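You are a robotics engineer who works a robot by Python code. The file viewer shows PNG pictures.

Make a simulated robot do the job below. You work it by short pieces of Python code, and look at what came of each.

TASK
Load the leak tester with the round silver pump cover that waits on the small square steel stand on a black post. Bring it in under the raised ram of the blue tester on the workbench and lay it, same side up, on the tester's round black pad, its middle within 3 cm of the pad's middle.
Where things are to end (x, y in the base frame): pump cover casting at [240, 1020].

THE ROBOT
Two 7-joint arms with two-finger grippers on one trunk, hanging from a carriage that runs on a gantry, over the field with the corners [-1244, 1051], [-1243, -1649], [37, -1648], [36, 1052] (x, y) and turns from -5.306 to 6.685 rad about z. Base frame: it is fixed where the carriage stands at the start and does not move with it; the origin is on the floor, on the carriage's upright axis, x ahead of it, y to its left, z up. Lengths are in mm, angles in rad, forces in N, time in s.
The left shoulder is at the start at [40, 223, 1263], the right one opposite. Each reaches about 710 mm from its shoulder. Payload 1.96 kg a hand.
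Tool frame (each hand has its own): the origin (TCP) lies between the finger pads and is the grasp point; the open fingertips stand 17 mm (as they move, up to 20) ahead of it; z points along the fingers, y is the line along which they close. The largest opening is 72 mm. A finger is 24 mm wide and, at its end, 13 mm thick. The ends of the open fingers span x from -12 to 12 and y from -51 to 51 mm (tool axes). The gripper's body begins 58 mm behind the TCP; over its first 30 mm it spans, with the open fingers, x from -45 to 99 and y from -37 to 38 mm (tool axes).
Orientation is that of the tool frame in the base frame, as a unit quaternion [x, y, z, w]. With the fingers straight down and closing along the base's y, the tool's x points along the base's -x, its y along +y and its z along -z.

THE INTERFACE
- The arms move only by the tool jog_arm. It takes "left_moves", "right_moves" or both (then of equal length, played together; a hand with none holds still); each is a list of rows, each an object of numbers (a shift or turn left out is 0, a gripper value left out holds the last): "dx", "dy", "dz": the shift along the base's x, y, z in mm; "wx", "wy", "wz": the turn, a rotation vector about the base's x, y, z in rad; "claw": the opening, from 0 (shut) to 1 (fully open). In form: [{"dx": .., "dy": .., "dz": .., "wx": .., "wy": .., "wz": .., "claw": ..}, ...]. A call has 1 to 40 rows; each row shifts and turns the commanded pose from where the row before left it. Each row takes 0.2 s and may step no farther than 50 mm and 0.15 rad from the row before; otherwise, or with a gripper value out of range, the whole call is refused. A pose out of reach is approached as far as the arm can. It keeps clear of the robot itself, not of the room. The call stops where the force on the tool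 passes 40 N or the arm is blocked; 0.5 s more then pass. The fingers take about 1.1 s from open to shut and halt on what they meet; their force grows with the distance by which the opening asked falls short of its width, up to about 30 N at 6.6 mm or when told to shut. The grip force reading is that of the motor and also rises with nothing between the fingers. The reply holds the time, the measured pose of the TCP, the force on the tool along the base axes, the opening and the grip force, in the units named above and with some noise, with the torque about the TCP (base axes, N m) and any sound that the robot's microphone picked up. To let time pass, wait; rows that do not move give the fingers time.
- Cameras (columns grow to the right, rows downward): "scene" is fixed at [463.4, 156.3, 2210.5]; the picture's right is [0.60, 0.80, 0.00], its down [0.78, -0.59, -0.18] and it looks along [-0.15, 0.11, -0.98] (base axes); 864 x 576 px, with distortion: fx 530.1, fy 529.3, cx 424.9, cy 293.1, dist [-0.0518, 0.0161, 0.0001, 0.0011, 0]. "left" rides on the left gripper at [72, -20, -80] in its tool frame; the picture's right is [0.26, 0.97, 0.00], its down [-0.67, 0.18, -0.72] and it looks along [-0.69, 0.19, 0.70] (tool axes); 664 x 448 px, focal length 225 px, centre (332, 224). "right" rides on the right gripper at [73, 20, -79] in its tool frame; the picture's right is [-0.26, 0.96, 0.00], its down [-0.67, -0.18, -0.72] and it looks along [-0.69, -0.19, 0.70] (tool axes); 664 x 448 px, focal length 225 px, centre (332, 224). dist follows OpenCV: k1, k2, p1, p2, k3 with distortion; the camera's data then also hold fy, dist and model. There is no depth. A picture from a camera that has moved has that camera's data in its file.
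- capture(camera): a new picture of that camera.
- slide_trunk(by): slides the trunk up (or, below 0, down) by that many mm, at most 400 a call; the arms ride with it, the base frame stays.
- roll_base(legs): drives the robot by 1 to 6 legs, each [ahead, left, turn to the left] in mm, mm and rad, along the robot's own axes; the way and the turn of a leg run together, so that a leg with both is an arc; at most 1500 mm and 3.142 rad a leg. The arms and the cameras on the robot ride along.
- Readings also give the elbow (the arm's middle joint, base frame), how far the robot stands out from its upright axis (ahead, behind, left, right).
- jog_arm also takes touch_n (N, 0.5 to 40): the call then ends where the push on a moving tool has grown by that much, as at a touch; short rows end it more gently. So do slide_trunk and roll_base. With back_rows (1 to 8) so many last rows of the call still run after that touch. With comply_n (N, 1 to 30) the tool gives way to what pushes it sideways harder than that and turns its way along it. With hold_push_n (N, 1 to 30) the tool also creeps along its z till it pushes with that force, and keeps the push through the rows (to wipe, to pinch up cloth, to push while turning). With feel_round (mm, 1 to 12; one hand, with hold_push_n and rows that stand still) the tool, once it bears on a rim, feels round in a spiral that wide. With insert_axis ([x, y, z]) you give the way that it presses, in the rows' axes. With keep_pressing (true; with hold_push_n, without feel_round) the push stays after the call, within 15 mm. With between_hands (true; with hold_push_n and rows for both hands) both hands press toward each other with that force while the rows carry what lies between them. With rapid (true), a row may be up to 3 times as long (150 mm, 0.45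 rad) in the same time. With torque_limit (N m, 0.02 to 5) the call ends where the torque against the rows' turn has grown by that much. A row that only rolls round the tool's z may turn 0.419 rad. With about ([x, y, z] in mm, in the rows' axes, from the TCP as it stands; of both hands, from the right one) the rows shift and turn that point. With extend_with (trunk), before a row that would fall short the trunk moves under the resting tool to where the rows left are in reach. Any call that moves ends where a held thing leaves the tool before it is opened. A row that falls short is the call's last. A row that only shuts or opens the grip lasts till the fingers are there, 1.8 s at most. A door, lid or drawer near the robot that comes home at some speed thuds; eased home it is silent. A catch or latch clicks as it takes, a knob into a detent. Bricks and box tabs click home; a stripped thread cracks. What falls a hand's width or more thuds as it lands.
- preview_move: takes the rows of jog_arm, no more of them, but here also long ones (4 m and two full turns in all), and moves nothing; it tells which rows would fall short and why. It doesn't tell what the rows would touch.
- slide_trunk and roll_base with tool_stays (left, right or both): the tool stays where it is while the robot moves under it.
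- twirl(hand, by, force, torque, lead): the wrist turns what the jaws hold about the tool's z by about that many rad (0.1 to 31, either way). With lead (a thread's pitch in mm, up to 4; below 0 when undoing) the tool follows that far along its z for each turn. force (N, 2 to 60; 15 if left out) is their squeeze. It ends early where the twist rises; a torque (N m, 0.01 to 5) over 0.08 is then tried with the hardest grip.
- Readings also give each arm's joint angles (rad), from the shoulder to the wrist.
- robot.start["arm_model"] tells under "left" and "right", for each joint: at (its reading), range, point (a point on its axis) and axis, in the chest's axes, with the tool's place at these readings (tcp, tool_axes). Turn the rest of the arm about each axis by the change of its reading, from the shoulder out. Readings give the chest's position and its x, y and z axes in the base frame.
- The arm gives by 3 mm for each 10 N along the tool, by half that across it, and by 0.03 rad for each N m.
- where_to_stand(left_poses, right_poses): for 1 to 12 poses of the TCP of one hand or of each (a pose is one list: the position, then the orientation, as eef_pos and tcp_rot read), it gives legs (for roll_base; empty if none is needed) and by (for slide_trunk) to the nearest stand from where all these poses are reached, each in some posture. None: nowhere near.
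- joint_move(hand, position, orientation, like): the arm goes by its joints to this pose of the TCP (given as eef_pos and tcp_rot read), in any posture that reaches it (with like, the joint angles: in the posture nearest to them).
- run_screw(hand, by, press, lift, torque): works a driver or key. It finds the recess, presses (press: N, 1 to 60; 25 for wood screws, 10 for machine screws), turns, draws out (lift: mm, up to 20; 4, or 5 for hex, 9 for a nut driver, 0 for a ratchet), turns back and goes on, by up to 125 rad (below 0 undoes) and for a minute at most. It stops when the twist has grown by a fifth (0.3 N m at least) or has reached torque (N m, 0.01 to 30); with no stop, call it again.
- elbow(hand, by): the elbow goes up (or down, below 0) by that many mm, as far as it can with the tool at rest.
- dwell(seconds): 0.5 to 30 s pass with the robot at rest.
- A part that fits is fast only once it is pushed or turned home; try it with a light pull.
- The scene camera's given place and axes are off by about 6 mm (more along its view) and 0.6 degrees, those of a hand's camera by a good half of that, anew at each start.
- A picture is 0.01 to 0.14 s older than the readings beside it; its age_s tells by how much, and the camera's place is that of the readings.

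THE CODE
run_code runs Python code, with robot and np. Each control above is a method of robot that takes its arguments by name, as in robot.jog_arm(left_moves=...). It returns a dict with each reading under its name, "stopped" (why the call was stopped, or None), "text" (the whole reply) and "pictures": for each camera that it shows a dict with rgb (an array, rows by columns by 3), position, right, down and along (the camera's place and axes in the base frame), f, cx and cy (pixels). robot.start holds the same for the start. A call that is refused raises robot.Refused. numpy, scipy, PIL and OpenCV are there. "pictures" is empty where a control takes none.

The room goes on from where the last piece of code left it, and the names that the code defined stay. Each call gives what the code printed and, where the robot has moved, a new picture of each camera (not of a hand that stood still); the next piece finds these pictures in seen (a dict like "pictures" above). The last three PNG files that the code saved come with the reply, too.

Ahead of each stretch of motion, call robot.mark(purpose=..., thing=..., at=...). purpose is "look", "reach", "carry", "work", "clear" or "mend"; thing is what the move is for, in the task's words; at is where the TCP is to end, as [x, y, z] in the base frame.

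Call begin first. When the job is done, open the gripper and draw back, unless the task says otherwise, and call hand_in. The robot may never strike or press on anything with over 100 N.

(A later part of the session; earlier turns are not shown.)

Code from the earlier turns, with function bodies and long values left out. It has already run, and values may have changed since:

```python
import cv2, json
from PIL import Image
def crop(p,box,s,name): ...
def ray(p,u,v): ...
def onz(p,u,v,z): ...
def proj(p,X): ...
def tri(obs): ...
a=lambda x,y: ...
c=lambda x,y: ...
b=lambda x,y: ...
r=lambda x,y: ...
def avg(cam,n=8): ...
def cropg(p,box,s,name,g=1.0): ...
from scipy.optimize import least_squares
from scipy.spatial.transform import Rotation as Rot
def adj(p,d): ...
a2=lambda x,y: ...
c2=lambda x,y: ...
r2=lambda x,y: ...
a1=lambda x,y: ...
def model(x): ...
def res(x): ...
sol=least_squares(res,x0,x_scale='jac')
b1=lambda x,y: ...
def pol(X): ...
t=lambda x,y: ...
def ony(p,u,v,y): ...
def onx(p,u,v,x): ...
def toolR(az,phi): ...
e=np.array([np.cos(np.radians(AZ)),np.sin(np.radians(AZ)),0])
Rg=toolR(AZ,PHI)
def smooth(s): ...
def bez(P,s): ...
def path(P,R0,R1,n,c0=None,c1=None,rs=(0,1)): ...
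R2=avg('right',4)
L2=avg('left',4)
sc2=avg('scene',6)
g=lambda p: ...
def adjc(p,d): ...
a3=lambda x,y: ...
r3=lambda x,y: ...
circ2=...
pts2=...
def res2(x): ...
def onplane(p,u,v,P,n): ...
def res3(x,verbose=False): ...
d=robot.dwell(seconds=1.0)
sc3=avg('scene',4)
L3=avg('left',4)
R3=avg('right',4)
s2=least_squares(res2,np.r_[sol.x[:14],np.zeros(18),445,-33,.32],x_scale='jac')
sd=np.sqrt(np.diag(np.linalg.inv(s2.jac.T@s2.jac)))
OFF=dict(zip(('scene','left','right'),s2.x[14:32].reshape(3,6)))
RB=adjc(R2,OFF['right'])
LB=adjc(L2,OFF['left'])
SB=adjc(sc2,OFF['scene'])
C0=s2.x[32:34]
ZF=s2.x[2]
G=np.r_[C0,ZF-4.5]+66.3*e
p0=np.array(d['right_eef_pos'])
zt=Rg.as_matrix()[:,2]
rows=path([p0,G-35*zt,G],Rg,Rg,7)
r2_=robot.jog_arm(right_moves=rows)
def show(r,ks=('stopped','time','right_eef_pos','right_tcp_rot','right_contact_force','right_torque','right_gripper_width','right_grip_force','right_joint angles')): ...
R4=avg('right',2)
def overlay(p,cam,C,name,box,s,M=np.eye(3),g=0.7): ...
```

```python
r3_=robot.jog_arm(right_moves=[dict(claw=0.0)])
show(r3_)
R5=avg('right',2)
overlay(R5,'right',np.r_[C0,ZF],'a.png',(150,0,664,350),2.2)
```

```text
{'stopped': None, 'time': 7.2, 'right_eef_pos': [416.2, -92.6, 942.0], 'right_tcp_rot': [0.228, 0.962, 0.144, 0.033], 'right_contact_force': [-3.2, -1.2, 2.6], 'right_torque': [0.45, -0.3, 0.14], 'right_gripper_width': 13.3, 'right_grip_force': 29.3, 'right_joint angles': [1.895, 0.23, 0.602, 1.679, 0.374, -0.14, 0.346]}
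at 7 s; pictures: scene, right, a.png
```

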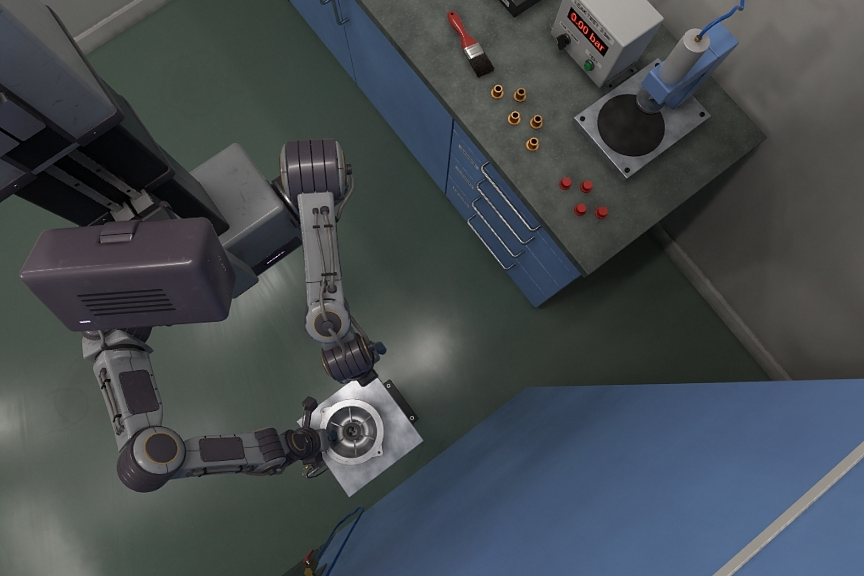

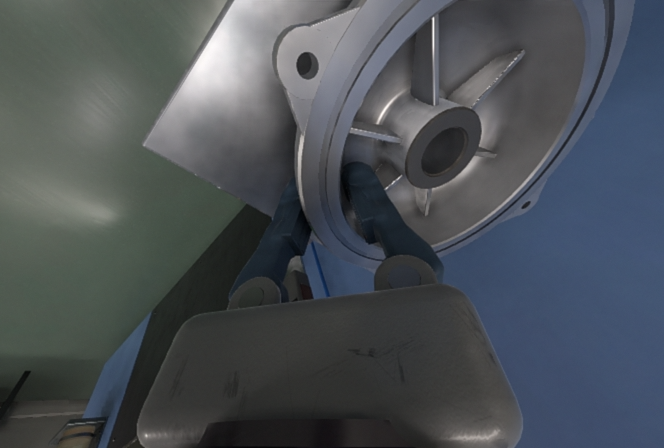

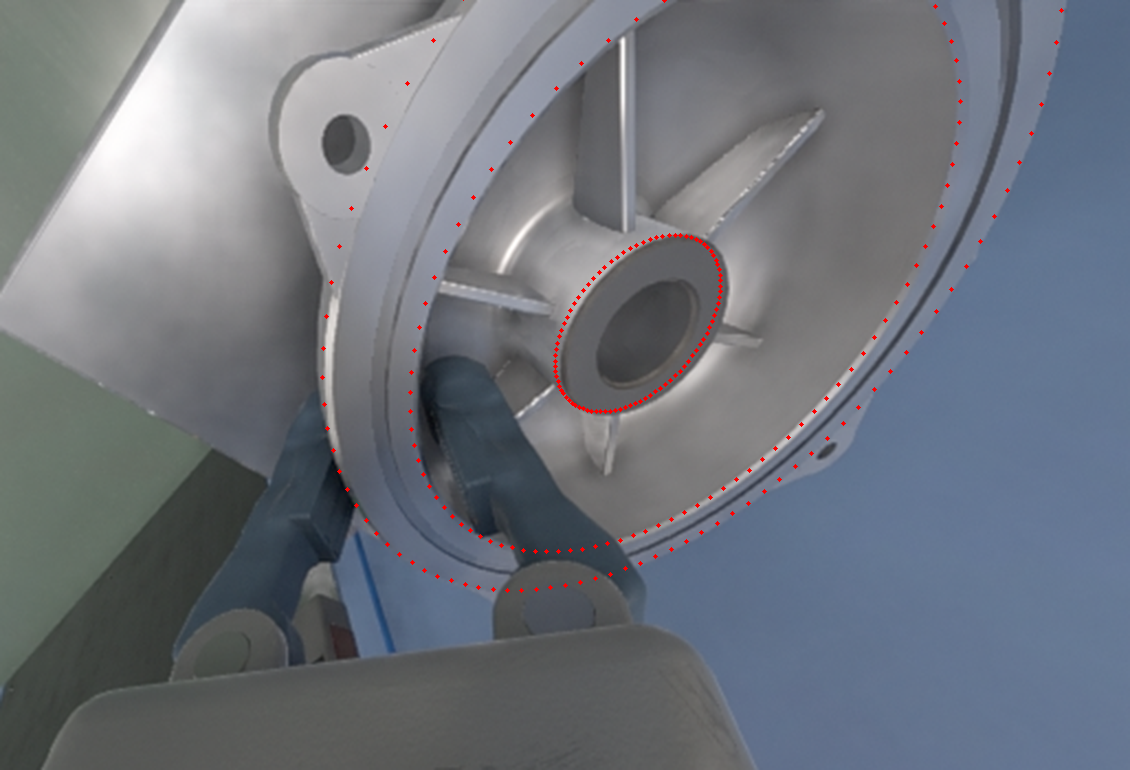

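```python
robot.mark(purpose='carry',thing='round silver pump cover',at=(G+[0,0,40]).round().tolist())
r4_=robot.jog_arm(right_moves=path([G,G+[0,0,40]],Rg,Rg,5))
show(r4_)
R6=avg('right',2);L6=avg('left',3)
overlay(R6,'right',np.r_[C0,ZF+40],'a.png',(150,0,664,350),2.2)
overlay(L6,'left',np.r_[C0,ZF+40],'b.png',(60,0,360,220),4)
```

```text
{'stopped': None, 'time': 8.8, 'right_eef_pos': [415.3, -92.9, 981.3], 'right_tcp_rot': [0.233, 0.964, 0.125, 0.027], 'right_contact_force': [-0.4, -0.6, -12.2], 'right_torque': [-0.61, 0.29, -0.03], 'right_gripper_width': 8.4, 'right_grip_force': 29.4, 'right_joint angles': [2.016, 0.227, 0.63, 1.731, 0.445, -0.22, 0.401]}
at 9 s; pictures: scene, right, a.png, b.png
```

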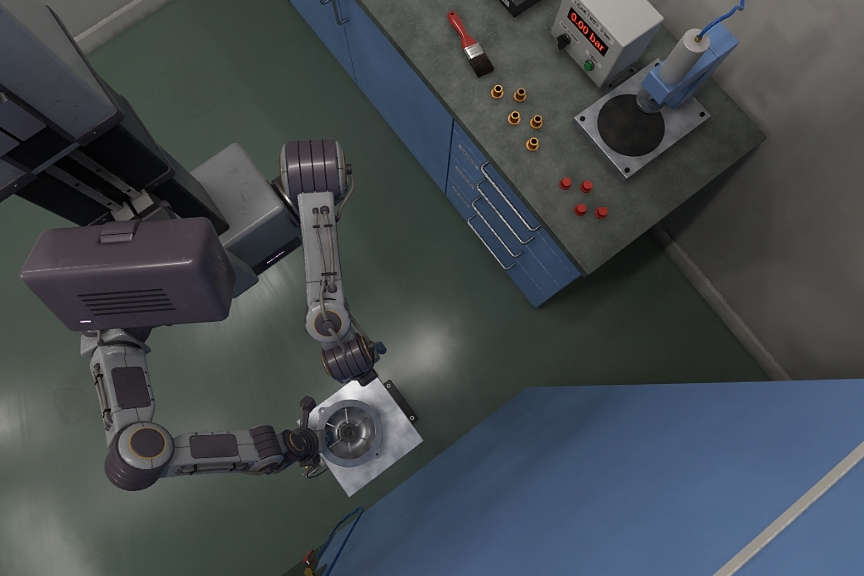

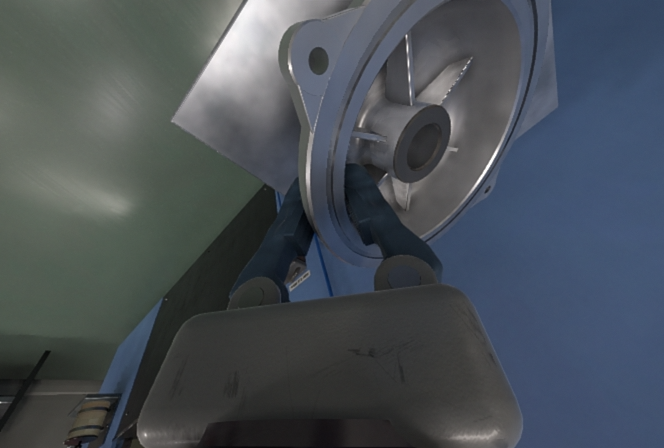

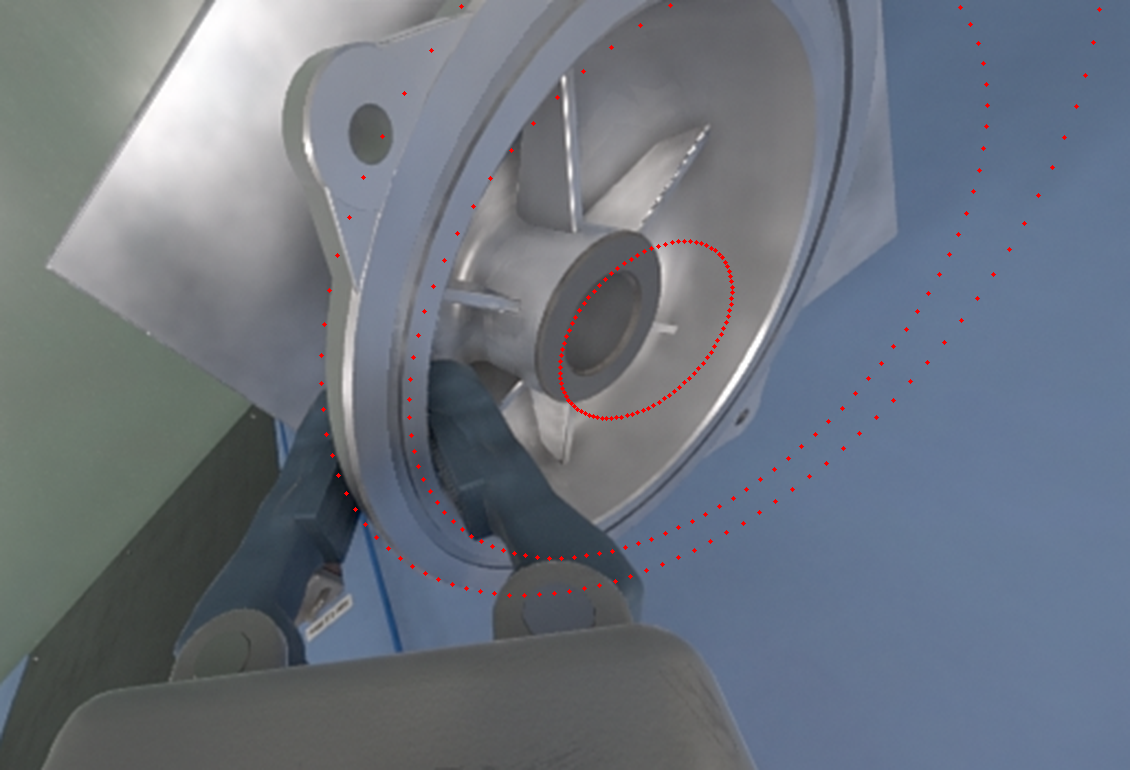

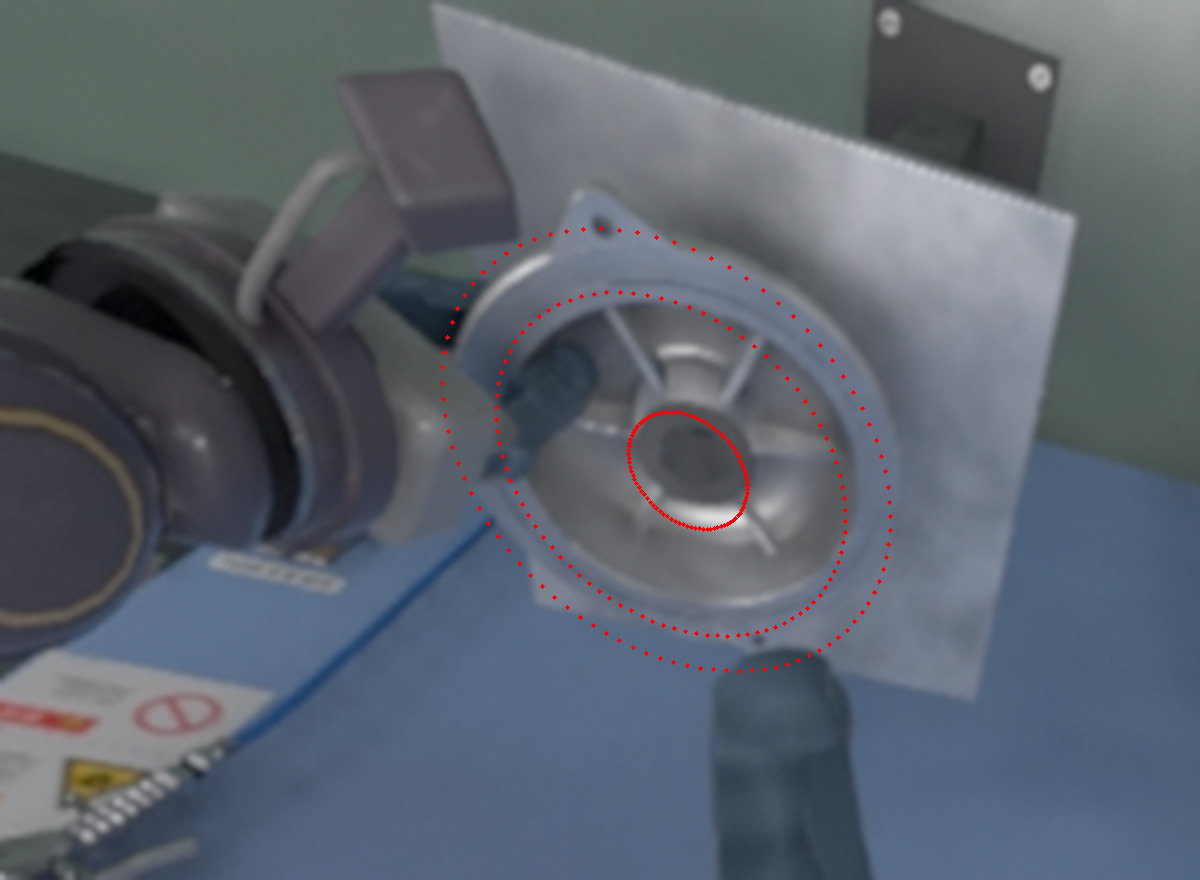

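```python
ra=lambda x,y:(150+x/2.2-.5,y/2.2-.5)
lb=lambda x,y:(60+x/4-.5,y/4-.5)
def fitcover(obs,x0):
    def rs(q):
        M=Rot.from_rotvec(q[3:]).as_matrix();n=M[:,2];o=[]
        for p,k,l in obs:
            for uv in l:
                if k in('e1','e2'): o+=list(proj(p,q[:3]+(80 if k=='e2' else -80)*M[:,0])[0]-uv)
                else:
                    rr,dz={'out':(75.3,0),'in':(59.1,0),'hub':(20.8,-12.5)}[k]
                    th=np.linspace(0,2*np.pi,1441);X=np.stack([rr*np.cos(th),rr*np.sin(th),dz+0*th],1)@M.T+q[:3]
                    U=proj(p,X);i=np.argmin(np.linalg.norm(U[:-1]-uv,axis=1));t_=U[i+1]-U[i];t_/=np.linalg.norm(t_);dd=U[i]-uv
                    o.append(dd[0]*t_[1]-dd[1]*t_[0])
        return np.array(o)
    s=least_squares(rs,x0,x_scale=[1,1,1,.01,.01,.01]);return s.x,s.fun
RC=adjc(R6,OFF['right']);LC=adjc(L6,OFF['left'])
obs=[(RC,'e1',[ra(371,134)]),(RC,'e2',[ra(742,417)]),(RC,'hub',[ra(535,355),ra(661,275),ra(628,230),ra(565,402)]),
     (RC,'in',[ra(428,400),ra(470,230),ra(560,72),ra(815,90),ra(785,295),ra(690,445)]),
     (LC,'e1',[lb(602,226)]),(LC,'e2',[lb(758,638)]),(LC,'in',[lb(857,480),lb(650,300),lb(740,606)])]
q,f=fitcover(obs,np.r_[C0,ZF+20,-.3,.15,.32]);print(q,f.round(1))
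M=Rot.from_rotvec(q[3:]).as_matrix();n=M[:,2];print('normal',n,np.degrees(np.arccos(n[2])),np.degrees(np.arctan2(n[1],n[0])))
Rt=Rot.from_quat(r4_['right_tcp_rot']);pt=np.array(r4_['right_eef_pos'])
c_t=Rt.inv().apply(q[:3]-pt);n_t=Rt.inv().apply(n);M_t=Rt.as_matrix().T@M;print(c_t,n_t)
u_t=np.array([0,1,0])-n_t*n_t[1];u_t/=np.linalg.norm(u_t)
print('A',c_t-59.1*u_t,'B top',c_t-75.3*u_t,'B bot',c_t-75.3*u_t-6*n_t,'wall -23',c_t-54.5*u_t-23*n_t)
cropg(R6,(220,100,460,320),5,'a.png',0.55)
```

```text
[446.85852126 -35.02354303 969.23263597  -0.2495714    0.16284274   0.27256164] [-0.  -0.4  1.3 -0.1  0.2  1.7  0.6  0.7  0.7 -1.2  1.6 -0.8  1.5 -0.2 -0.7 -0.8 -0.3  1.3  0.1 -0.2  0.3]
normal [0.12490022 0.26473495 0.95619838] 17.02083427645956 64.74236831491102
[-1.76871629 60.68763806 28.37477823] [ 0.01548681  0.5254733  -0.85066913]
A [-1.20343113 10.40476157 -2.67554842] B top [ -1.04847987  -3.37836194 -11.18680546] B bot [-1.14140076 -6.53120172 -6.08279067] wall -23 [-1.60362637  2.23260216 19.30661832]
at 9 s; pictures: a.png
```

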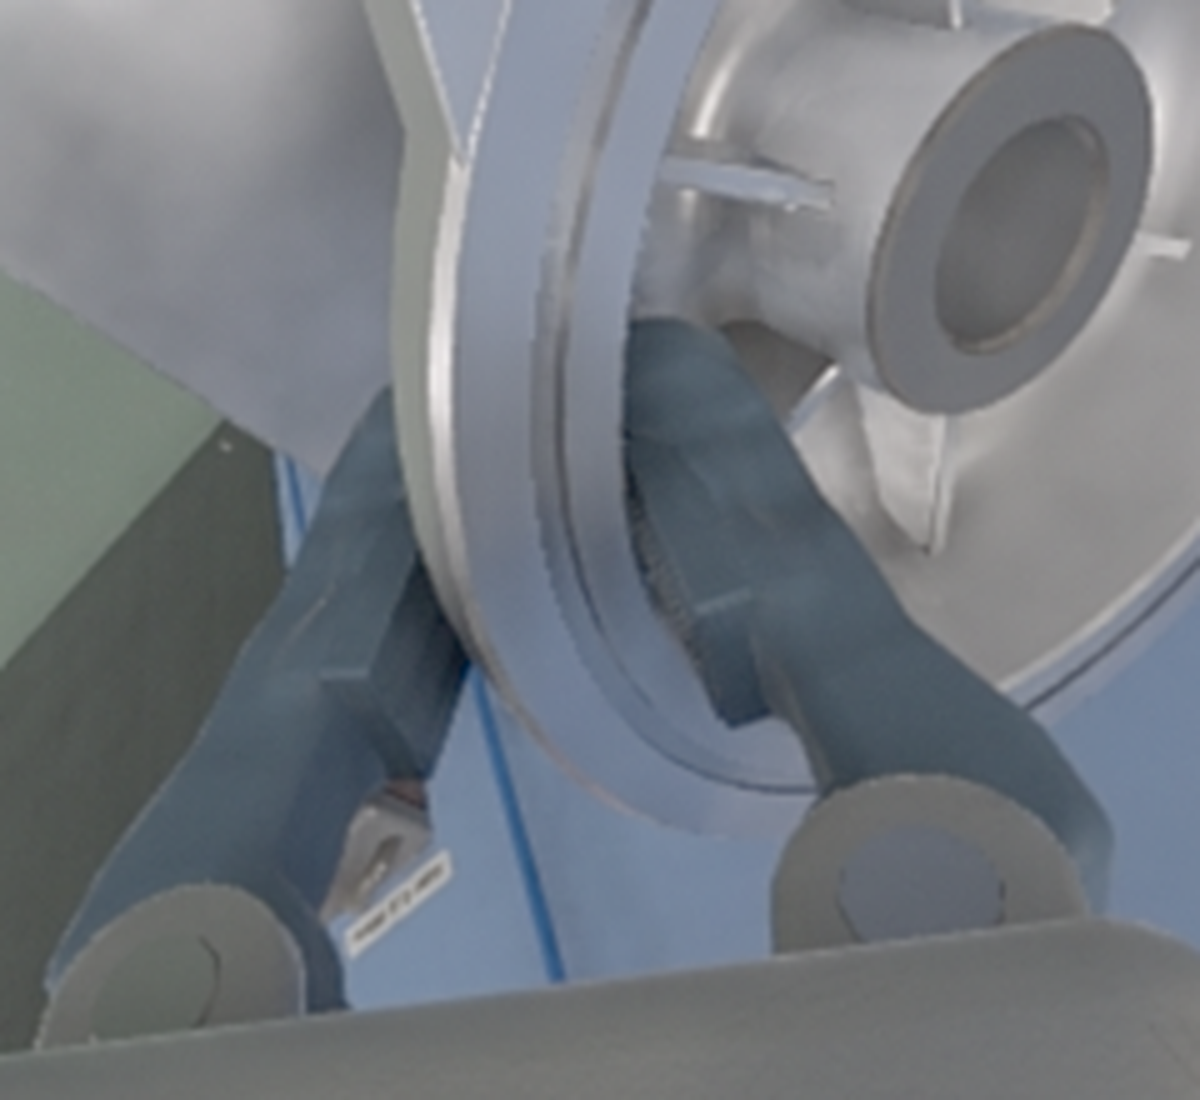

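```python
pc=G+[0,0,40];Rc=Rg
Rn=toolR(210,33)
e2=np.array([np.cos(np.radians(210)),np.sin(np.radians(210)),0])
pn=np.array([425,-48,1002.])+66.5*e2
rows=path([pc,pc+[0,0,14],pn],Rc,Rn,10)
pv=robot.preview_move(right_moves=rows);print(pv['text'])
ins=Rot.from_rotvec([0,0,-np.radians(60)]).apply([0,185,-80])
print(robot.preview_move(right_moves=rows+[dict(dx=ins[0],dy=ins[1],dz=ins[2])])['text'])
if 'every row' in pv['text']:
    robot.mark(purpose='carry',thing='round silver pump cover',at=pn.round().tolist())
    r5_=robot.jog_arm(right_moves=rows);show(r5_)
    R7=avg('right',2);L7=avg('left',3)
    Rt=Rot.from_quat(r5_['right_tcp_rot']);pt=np.array(r5_['right_eef_pos'])
    print(pt+Rt.apply(c_t),Rt.apply(n_t))
    overlay(R7,'right',pt+Rt.apply(c_t),'a.png',(150,0,664,350),2.2,Rt.as_matrix()@M_t)
    overlay(L7,'left',pt+Rt.apply(c_t),'b.png',(60,0,360,220),4,Rt.as_matrix()@M_t)
print('trunk bottom',onx(SB,238,143,-94), onx(SB,238,143,-60))
```

```text
every row is in reach
every row is in reach
{'stopped': None, 'time': 12.3, 'right_eef_pos': [369.2, -79.7, 1002.2], 'right_tcp_rot': [0.478, 0.831, 0.246, 0.139], 'right_contact_force': [0.7, -0.8, -12.0], 'right_torque': [-0.42, 0.64, -0.03], 'right_gripper_width': 9.8, 'right_grip_force': 30.2, 'right_joint angles': [2.03, 0.354, 0.745, 2.199, 0.538, 0.503, 1.072]}
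[ 427.44555351  -47.81758105 1011.26712012] [-0.02287767 -0.00023307  0.99973824]
trunk bottom [ -94.          151.13407725 1307.93197967] [ -60.          151.47002054 1362.74019431]
at 12 s; pictures: scene, right, a.png, b.png
```

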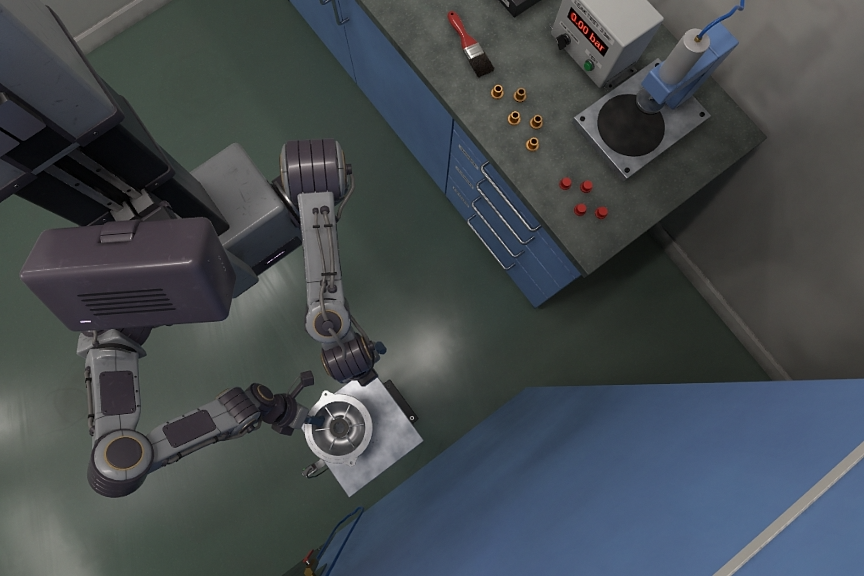

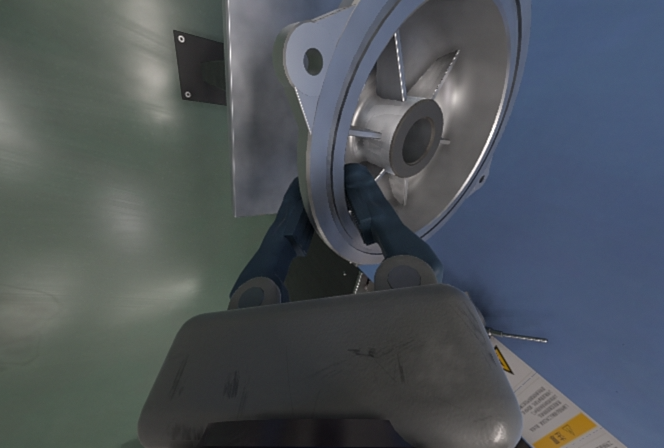

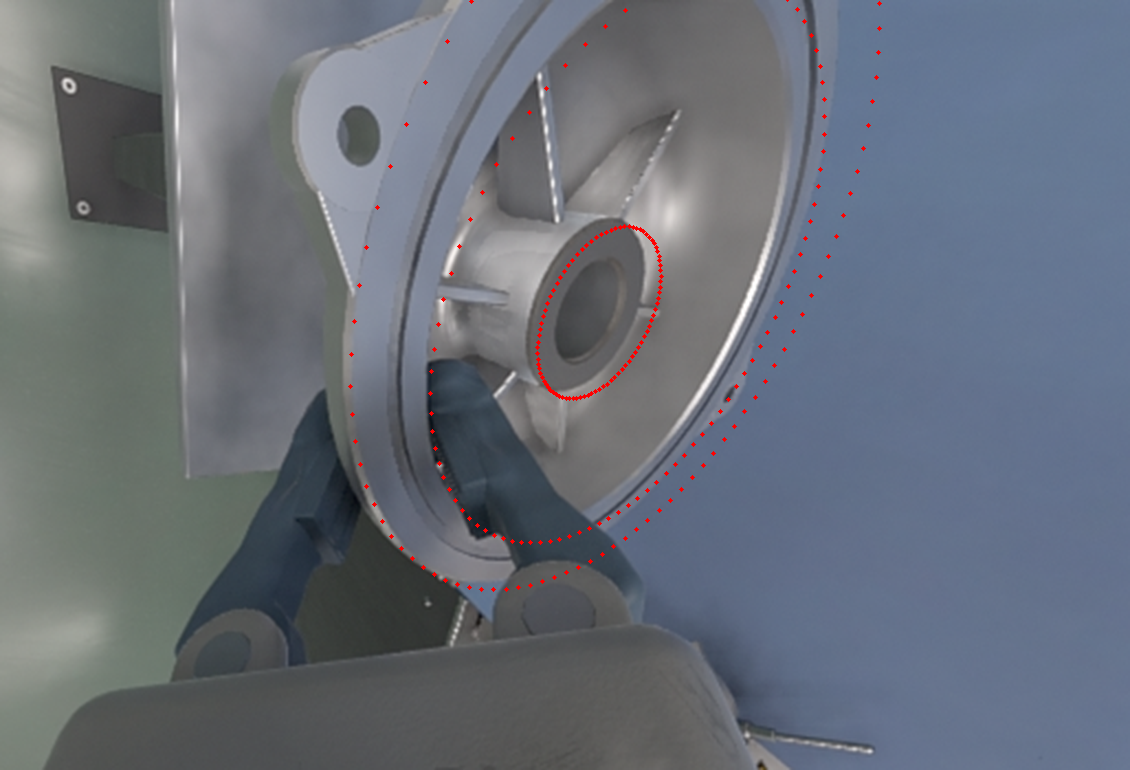

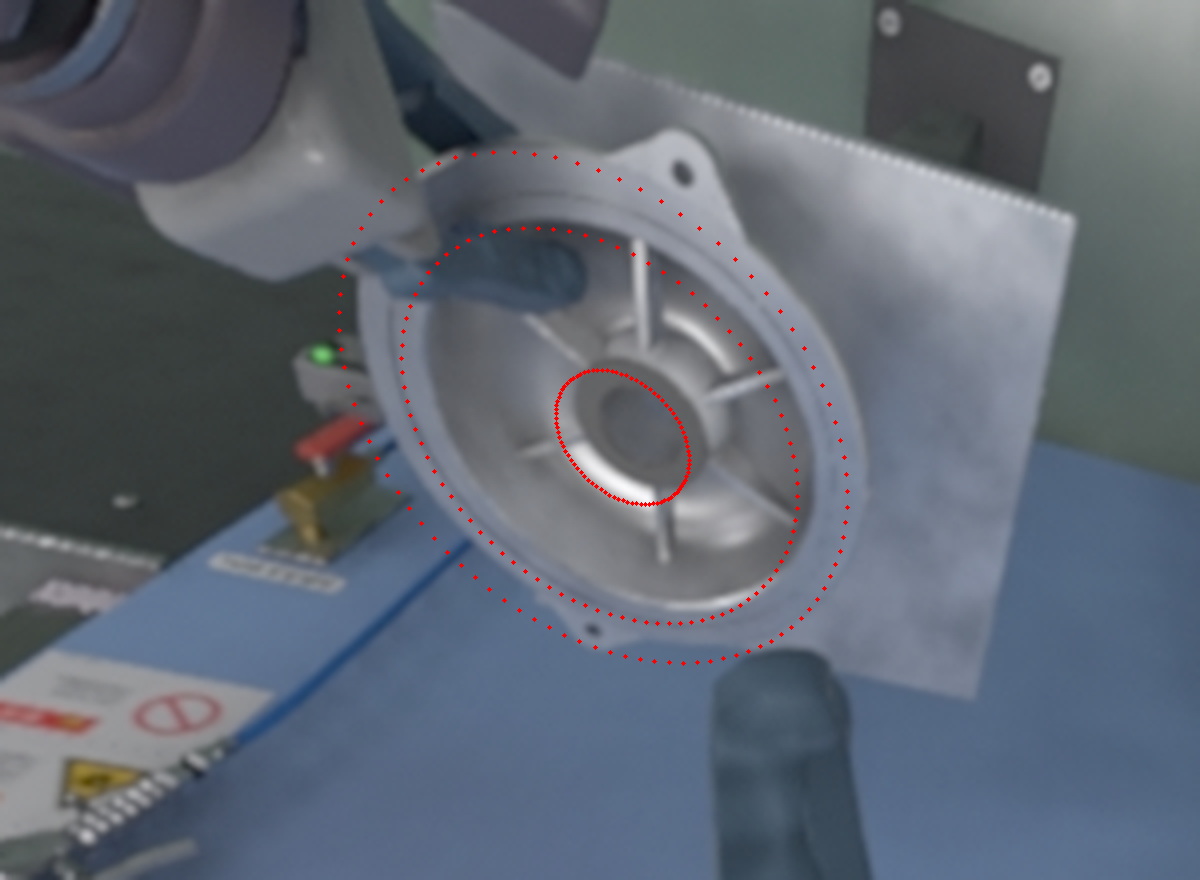

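```python
RC=adjc(R7,OFF['right']);LC=adjc(L7,OFF['left'])
obs=[(RC,'e1',[ra(359,135)]),(RC,'e2',[ra(730,394)]),(RC,'hub',[ra(526,345),ra(645,262),ra(612,218),ra(556,393)]),
     (RC,'in',[ra(426,400),ra(437,285),ra(536,68),ra(791,80),ra(760,280),ra(690,405)]),
     (LC,'e1',[lb(683,173)]),(LC,'e2',[lb(593,630)]),(LC,'in',[lb(817,470),lb(640,238),lb(690,610),lb(425,345)])]
x0=np.r_[pt+Rt.apply(c_t),Rot.from_matrix(Rt.as_matrix()@M_t).as_rotvec()]
q,f=fitcover(obs,x0);print(q,f.round(1))
M=Rot.from_rotvec(q[3:]).as_matrix();n=M[:,2];print('normal',n,np.degrees(np.arccos(n[2])),np.degrees(np.arctan2(n[1],n[0])))
c_t=Rt.inv().apply(q[:3]-pt);n_t=Rt.inv().apply(n);M_t=Rt.as_matrix().T@M;print(c_t,n_t)
u_t=np.array([0,1,0])-n_t*n_t[1];u_t/=np.linalg.norm(u_t)
print('A',c_t-59.1*u_t,'B top',c_t-75.3*u_t,'B bot',c_t-75.3*u_t-6*n_t,'wall -23',c_t-54.5*u_t-23*n_t)
d=robot.dwell(seconds=2.0);show(d)
R8=avg('right',3)
def track(A,B,P):
    ga,gb=[np.clip(g(p)*100/g(p)[20:250,300:500].mean(),0,255).astype(np.uint8) for p in (A,B)]
    P=np.array(P,np.float32).reshape(-1,1,2);Q,st,_=cv2.calcOpticalFlowPyrLK(ga,gb,P,None,winSize=(25,25),maxLevel=2)
    return (Q-P).reshape(-1,2).round(2).tolist()
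TP=[(313,61),(402,98),(420,135),(458,52),(375,135)]
print(track(R7,R8,TP),track(R7,R6,TP))
```

```text
[ 426.72784599  -46.01485826 1006.38059306   -0.0163995     0.03065861   -0.25860405] [-1.4 -1.   0.4 -0.8 -0.3  2.  -1.1  2.7 -0.2  0.1  0.9 -0.1  0.8 -1.2 -2.9  1.7 -1.9  1.5  2.7  3.  -0.4 -2.8]
normal [0.03242038 0.01227226 0.99939897] 1.9865787466762015 20.73342030303093
[ 0.12972256 58.27537698 32.64326586] [-0.00157373  0.57075243 -0.82112069]
A [ 0.06507413  9.7470551  -1.08814081] B top [  0.04735324  -3.5551245  -10.3343132 ] B bot [ 0.05679562 -6.97963908 -5.40758906] wall -23 [ 0.1063018   0.39691132 20.42309141]
{'stopped': None, 'time': 14.3, 'right_eef_pos': [369.3, -79.7, 1002.4], 'right_tcp_rot': [0.48, 0.831, 0.246, 0.139], 'right_contact_force': [-0.3, 0.2, -12.0], 'right_torque': [-0.39, 0.61, -0.01], 'right_gripper_width': 9.8, 'right_grip_force': 29.3, 'right_joint angles': [2.03, 0.354, 0.745, 2.199, 0.538, 0.503, 1.072]}
[[0.029999999329447746, -0.019999999552965164], [-0.0, 0.03999999910593033], [-0.07000000029802322, 0.10999999940395355], [-0.009999999776482582, 0.029999999329447746], [0.019999999552965164, 0.0]] [[4.940000057220459, -0.699999988079071], [8.140000343322754, 4.679999828338623], [8.09000015258789, -27.270000457763672], [-9.6899995803833, -16.299999237060547], [83.69999694824219, 0.07999999821186066]]
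at 14 s; pictures: scene
```

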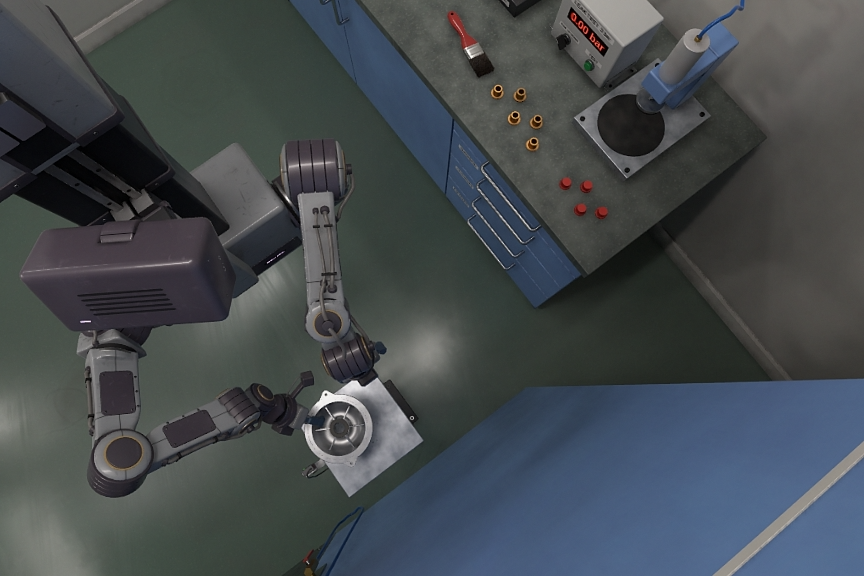

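```python
D=np.array([-12-2.3,505.])/2;th=np.radians(30.05);legs=[]
for mid in (15,45):
    m=np.radians(mid);v=np.array([[np.cos(m),np.sin(m)],[-np.sin(m),np.cos(m)]])@D*(th/2)/np.sin(th/2)
    legs.append([float(v[0]),float(v[1]),float(th)])
print(legs)
robot.mark(purpose='carry',thing='round silver pump cover',at=[240,784,1002])
r6_=robot.roll_base(legs=legs);print(r6_['text'])
R9=avg('right',4);L9=avg('left',4);S9=avg('scene',4)
print(track(R8,R9,TP))
cropg(R9,(0,0,664,448),2,'a.png',0.65)
cropg(L9,(0,0,664,448),2,'b.png',0.65)
```

```text
[[59.12071117235711, 248.5861581374459, 0.524471440224296], [175.4931168337867, 185.72157239002533, 0.524471440224296]]
time: 18.0
left_eef_pos: [81.1, 861.4, 1236.5]
left_tcp_rot: [-0.502, 0.865, -0.001, 0.0]
left_contact_force: [0.2, -0.3, 0.2]
left_torque: [0.01, 0.01, 0.01]
left_gripper_width: 71.9
left_grip_force: 0.1
left_joint angles: [2.875, 0.01, 0.534, 1.806, 0.312, -1.087, 0.239]
left_elbow: [-134.4, 727.0, 1505.5]
right_eef_pos: [237.3, 787.3, 1003.4]
right_tcp_rot: [-0.005, 0.959, 0.283, 0.001]
right_contact_force: [0.3, 0.2, -12.7]
right_torque: [-0.76, -0.09, -0.02]
right_gripper_width: 9.8
right_grip_force: 29.8
right_joint angles: [2.033, 0.344, 0.747, 2.199, 0.55, 0.51, 1.084]
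right_elbow: [376.9, 599.8, 1356.9]
trunk travel left (down, up): [-586.0, 254.0]
robot x, y, heading: [-10.9, 506.8, 1.051]
stands out: [401.0, 94.0, 283.0, 360.0]
chest position: [-15.1, 504.7, 1263.2]
chest axes: [[0.4948, 0.869, -0.0005], [-0.869, 0.4948, 0.0001], [0.0004, 0.0004, 1.0]]
[[0.27000001072883606, -0.07000000029802322], [0.05000000074505806, 1.3700000047683716], [8.920000076293945, -15.079999923706055], [-0.14000000059604645, -0.029999999329447746], [72.13999938964844, -19.75]]
at 18 s; pictures: scene, right, left, a.png, b.png
```

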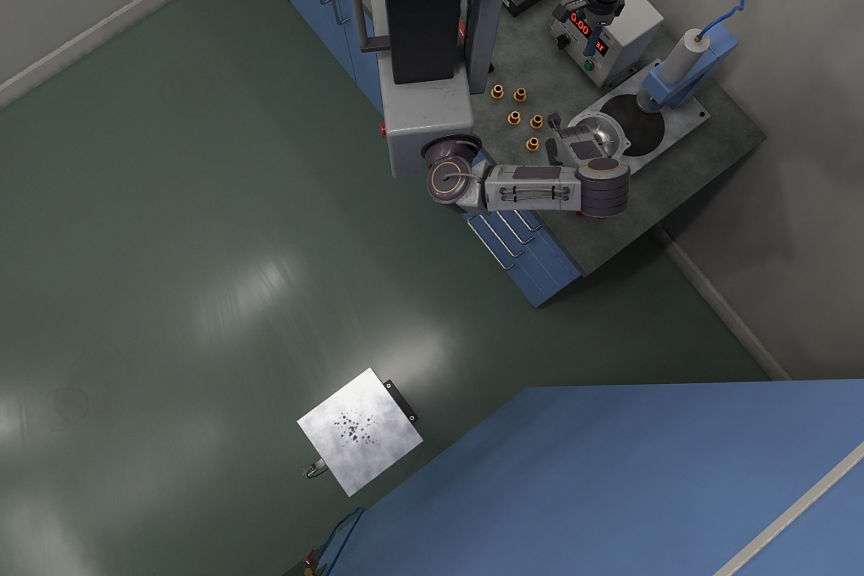

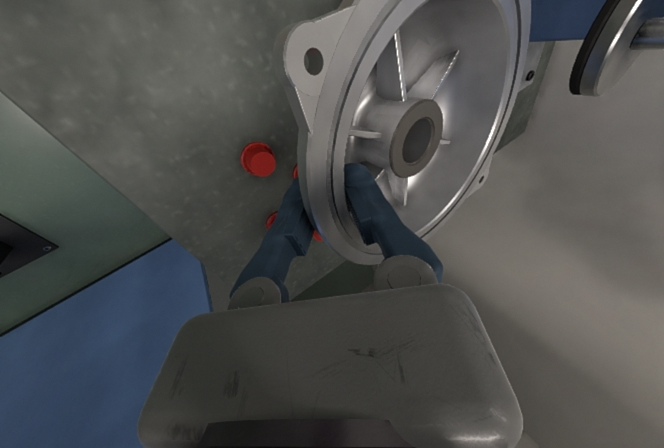

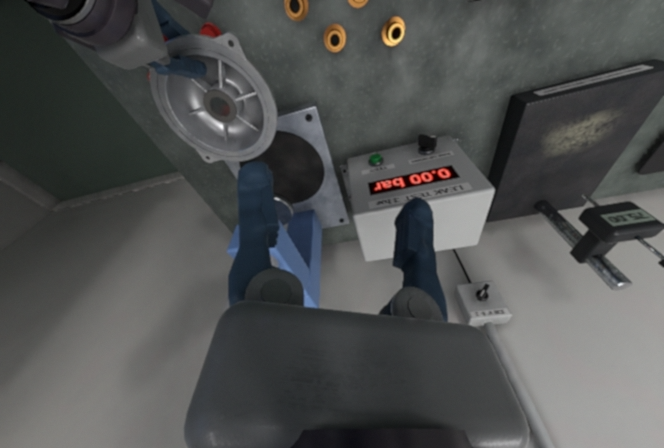

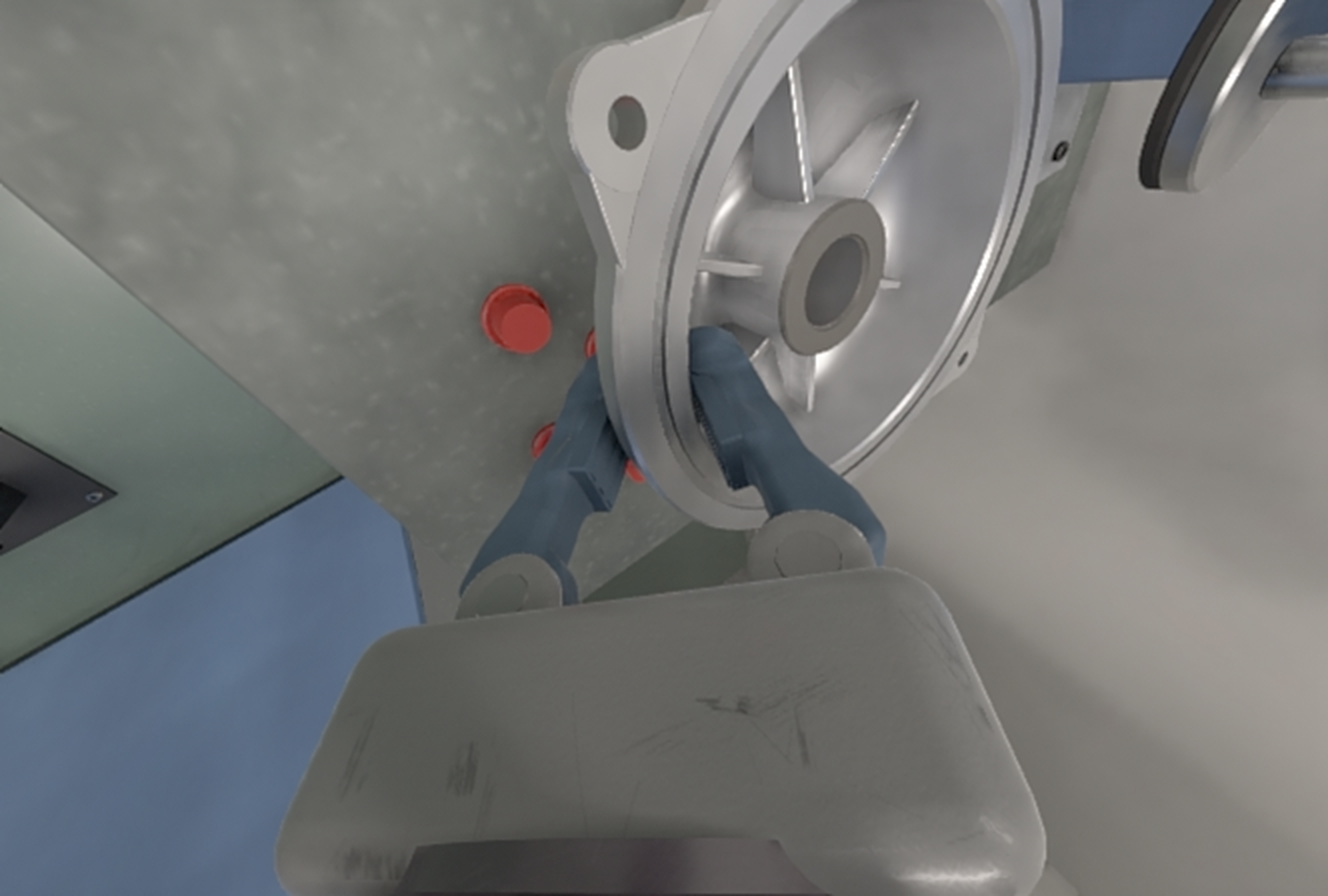

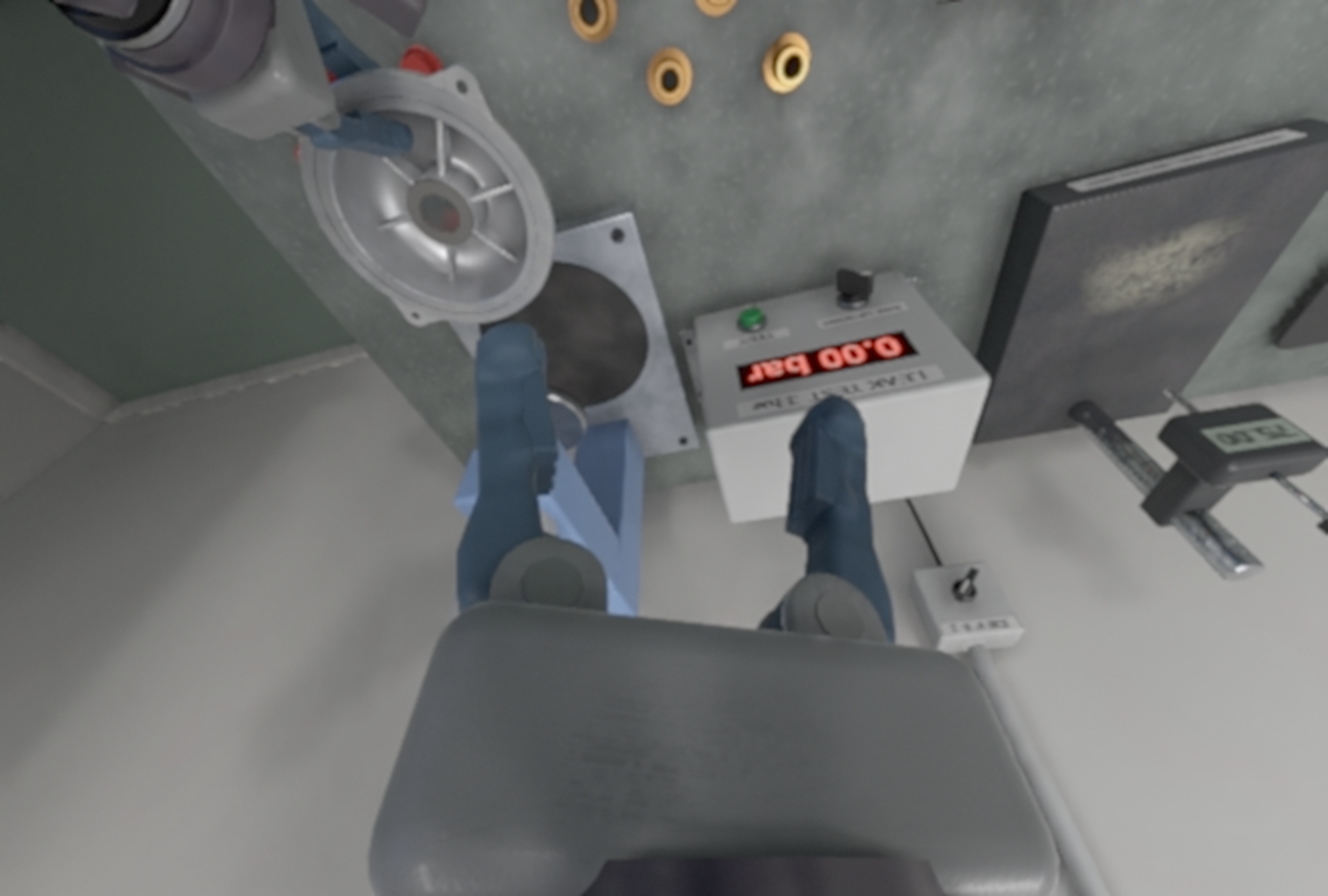

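```python
RD=adjc(R9,OFF['right']);LD=adjc(L9,OFF['left'])
h2=lambda x,y:(x/2-.5,y/2-.5)
print('FL bolt',tri([(SB,*b1(212,593)),(LD,*h2(618,235))]))
print('BL bolt',tri([(SB,*b1(586,324)),(LD,*h2(683,440))]))
print('BR bolt',tri([(SB,*b1(811,571)),(RD,*h2(1060,151))]))
print('FL corner',tri([(SB,*b1(172,587)),(LD,*h2(632,212))]))
print('BL corner',tri([(SB,*b1(591,289)),(LD,*h2(695,447))]))
print('green',tri([(SB,*b1(238,332)),(LD,*h2(751,317))]))
print('red',tri([(SB,566.3,181.3),(RD,*h2(525,328))]),tri([(LD,*h2(415,62)),(RD,*h2(525,328))]))
cropg(L9,(220,90,370,260),6,'a.png',0.65)
cropg(R9,(500,0,664,120),7,'b.png',0.65)
cropg(S9,(540,70,720,190),6,'c.png',0.65)
```

```text
FL bolt (array([144.8, 934.4, 891.1]), [[-1.5, 0.4], [-0.5, 2.3]])
BL bolt (array([ 144.4, 1219.8,  880.1]), [[-1.1, 1.7], [0.8, 1.6]])
BR bolt (array([ 334. , 1221.4,  882.7]), [[-0.1, 1.2], [2.1, -2.0]])
FL corner (array([127.6, 920.2, 888. ]), [[-1.8, 0.3], [-0.8, 2.8]])
BL corner (array([ 130.5, 1234.9,  882.7]), [[-1.1, 1.8], [0.9, 1.7]])
green (array([  35.9, 1042.7,  900.4]), [[-1.4, 0.8], [-0.2, 2.1]])
red (array([258.4, 787.3, 880.8]), [[-1.5, 0.3], [4.6, 0.5]]) (array([238.5, 780. , 914.4]), [[-1.7, 0.4], [-1.5, -3.0]])
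at 18 s; pictures: a.png, b.png, c.png
```

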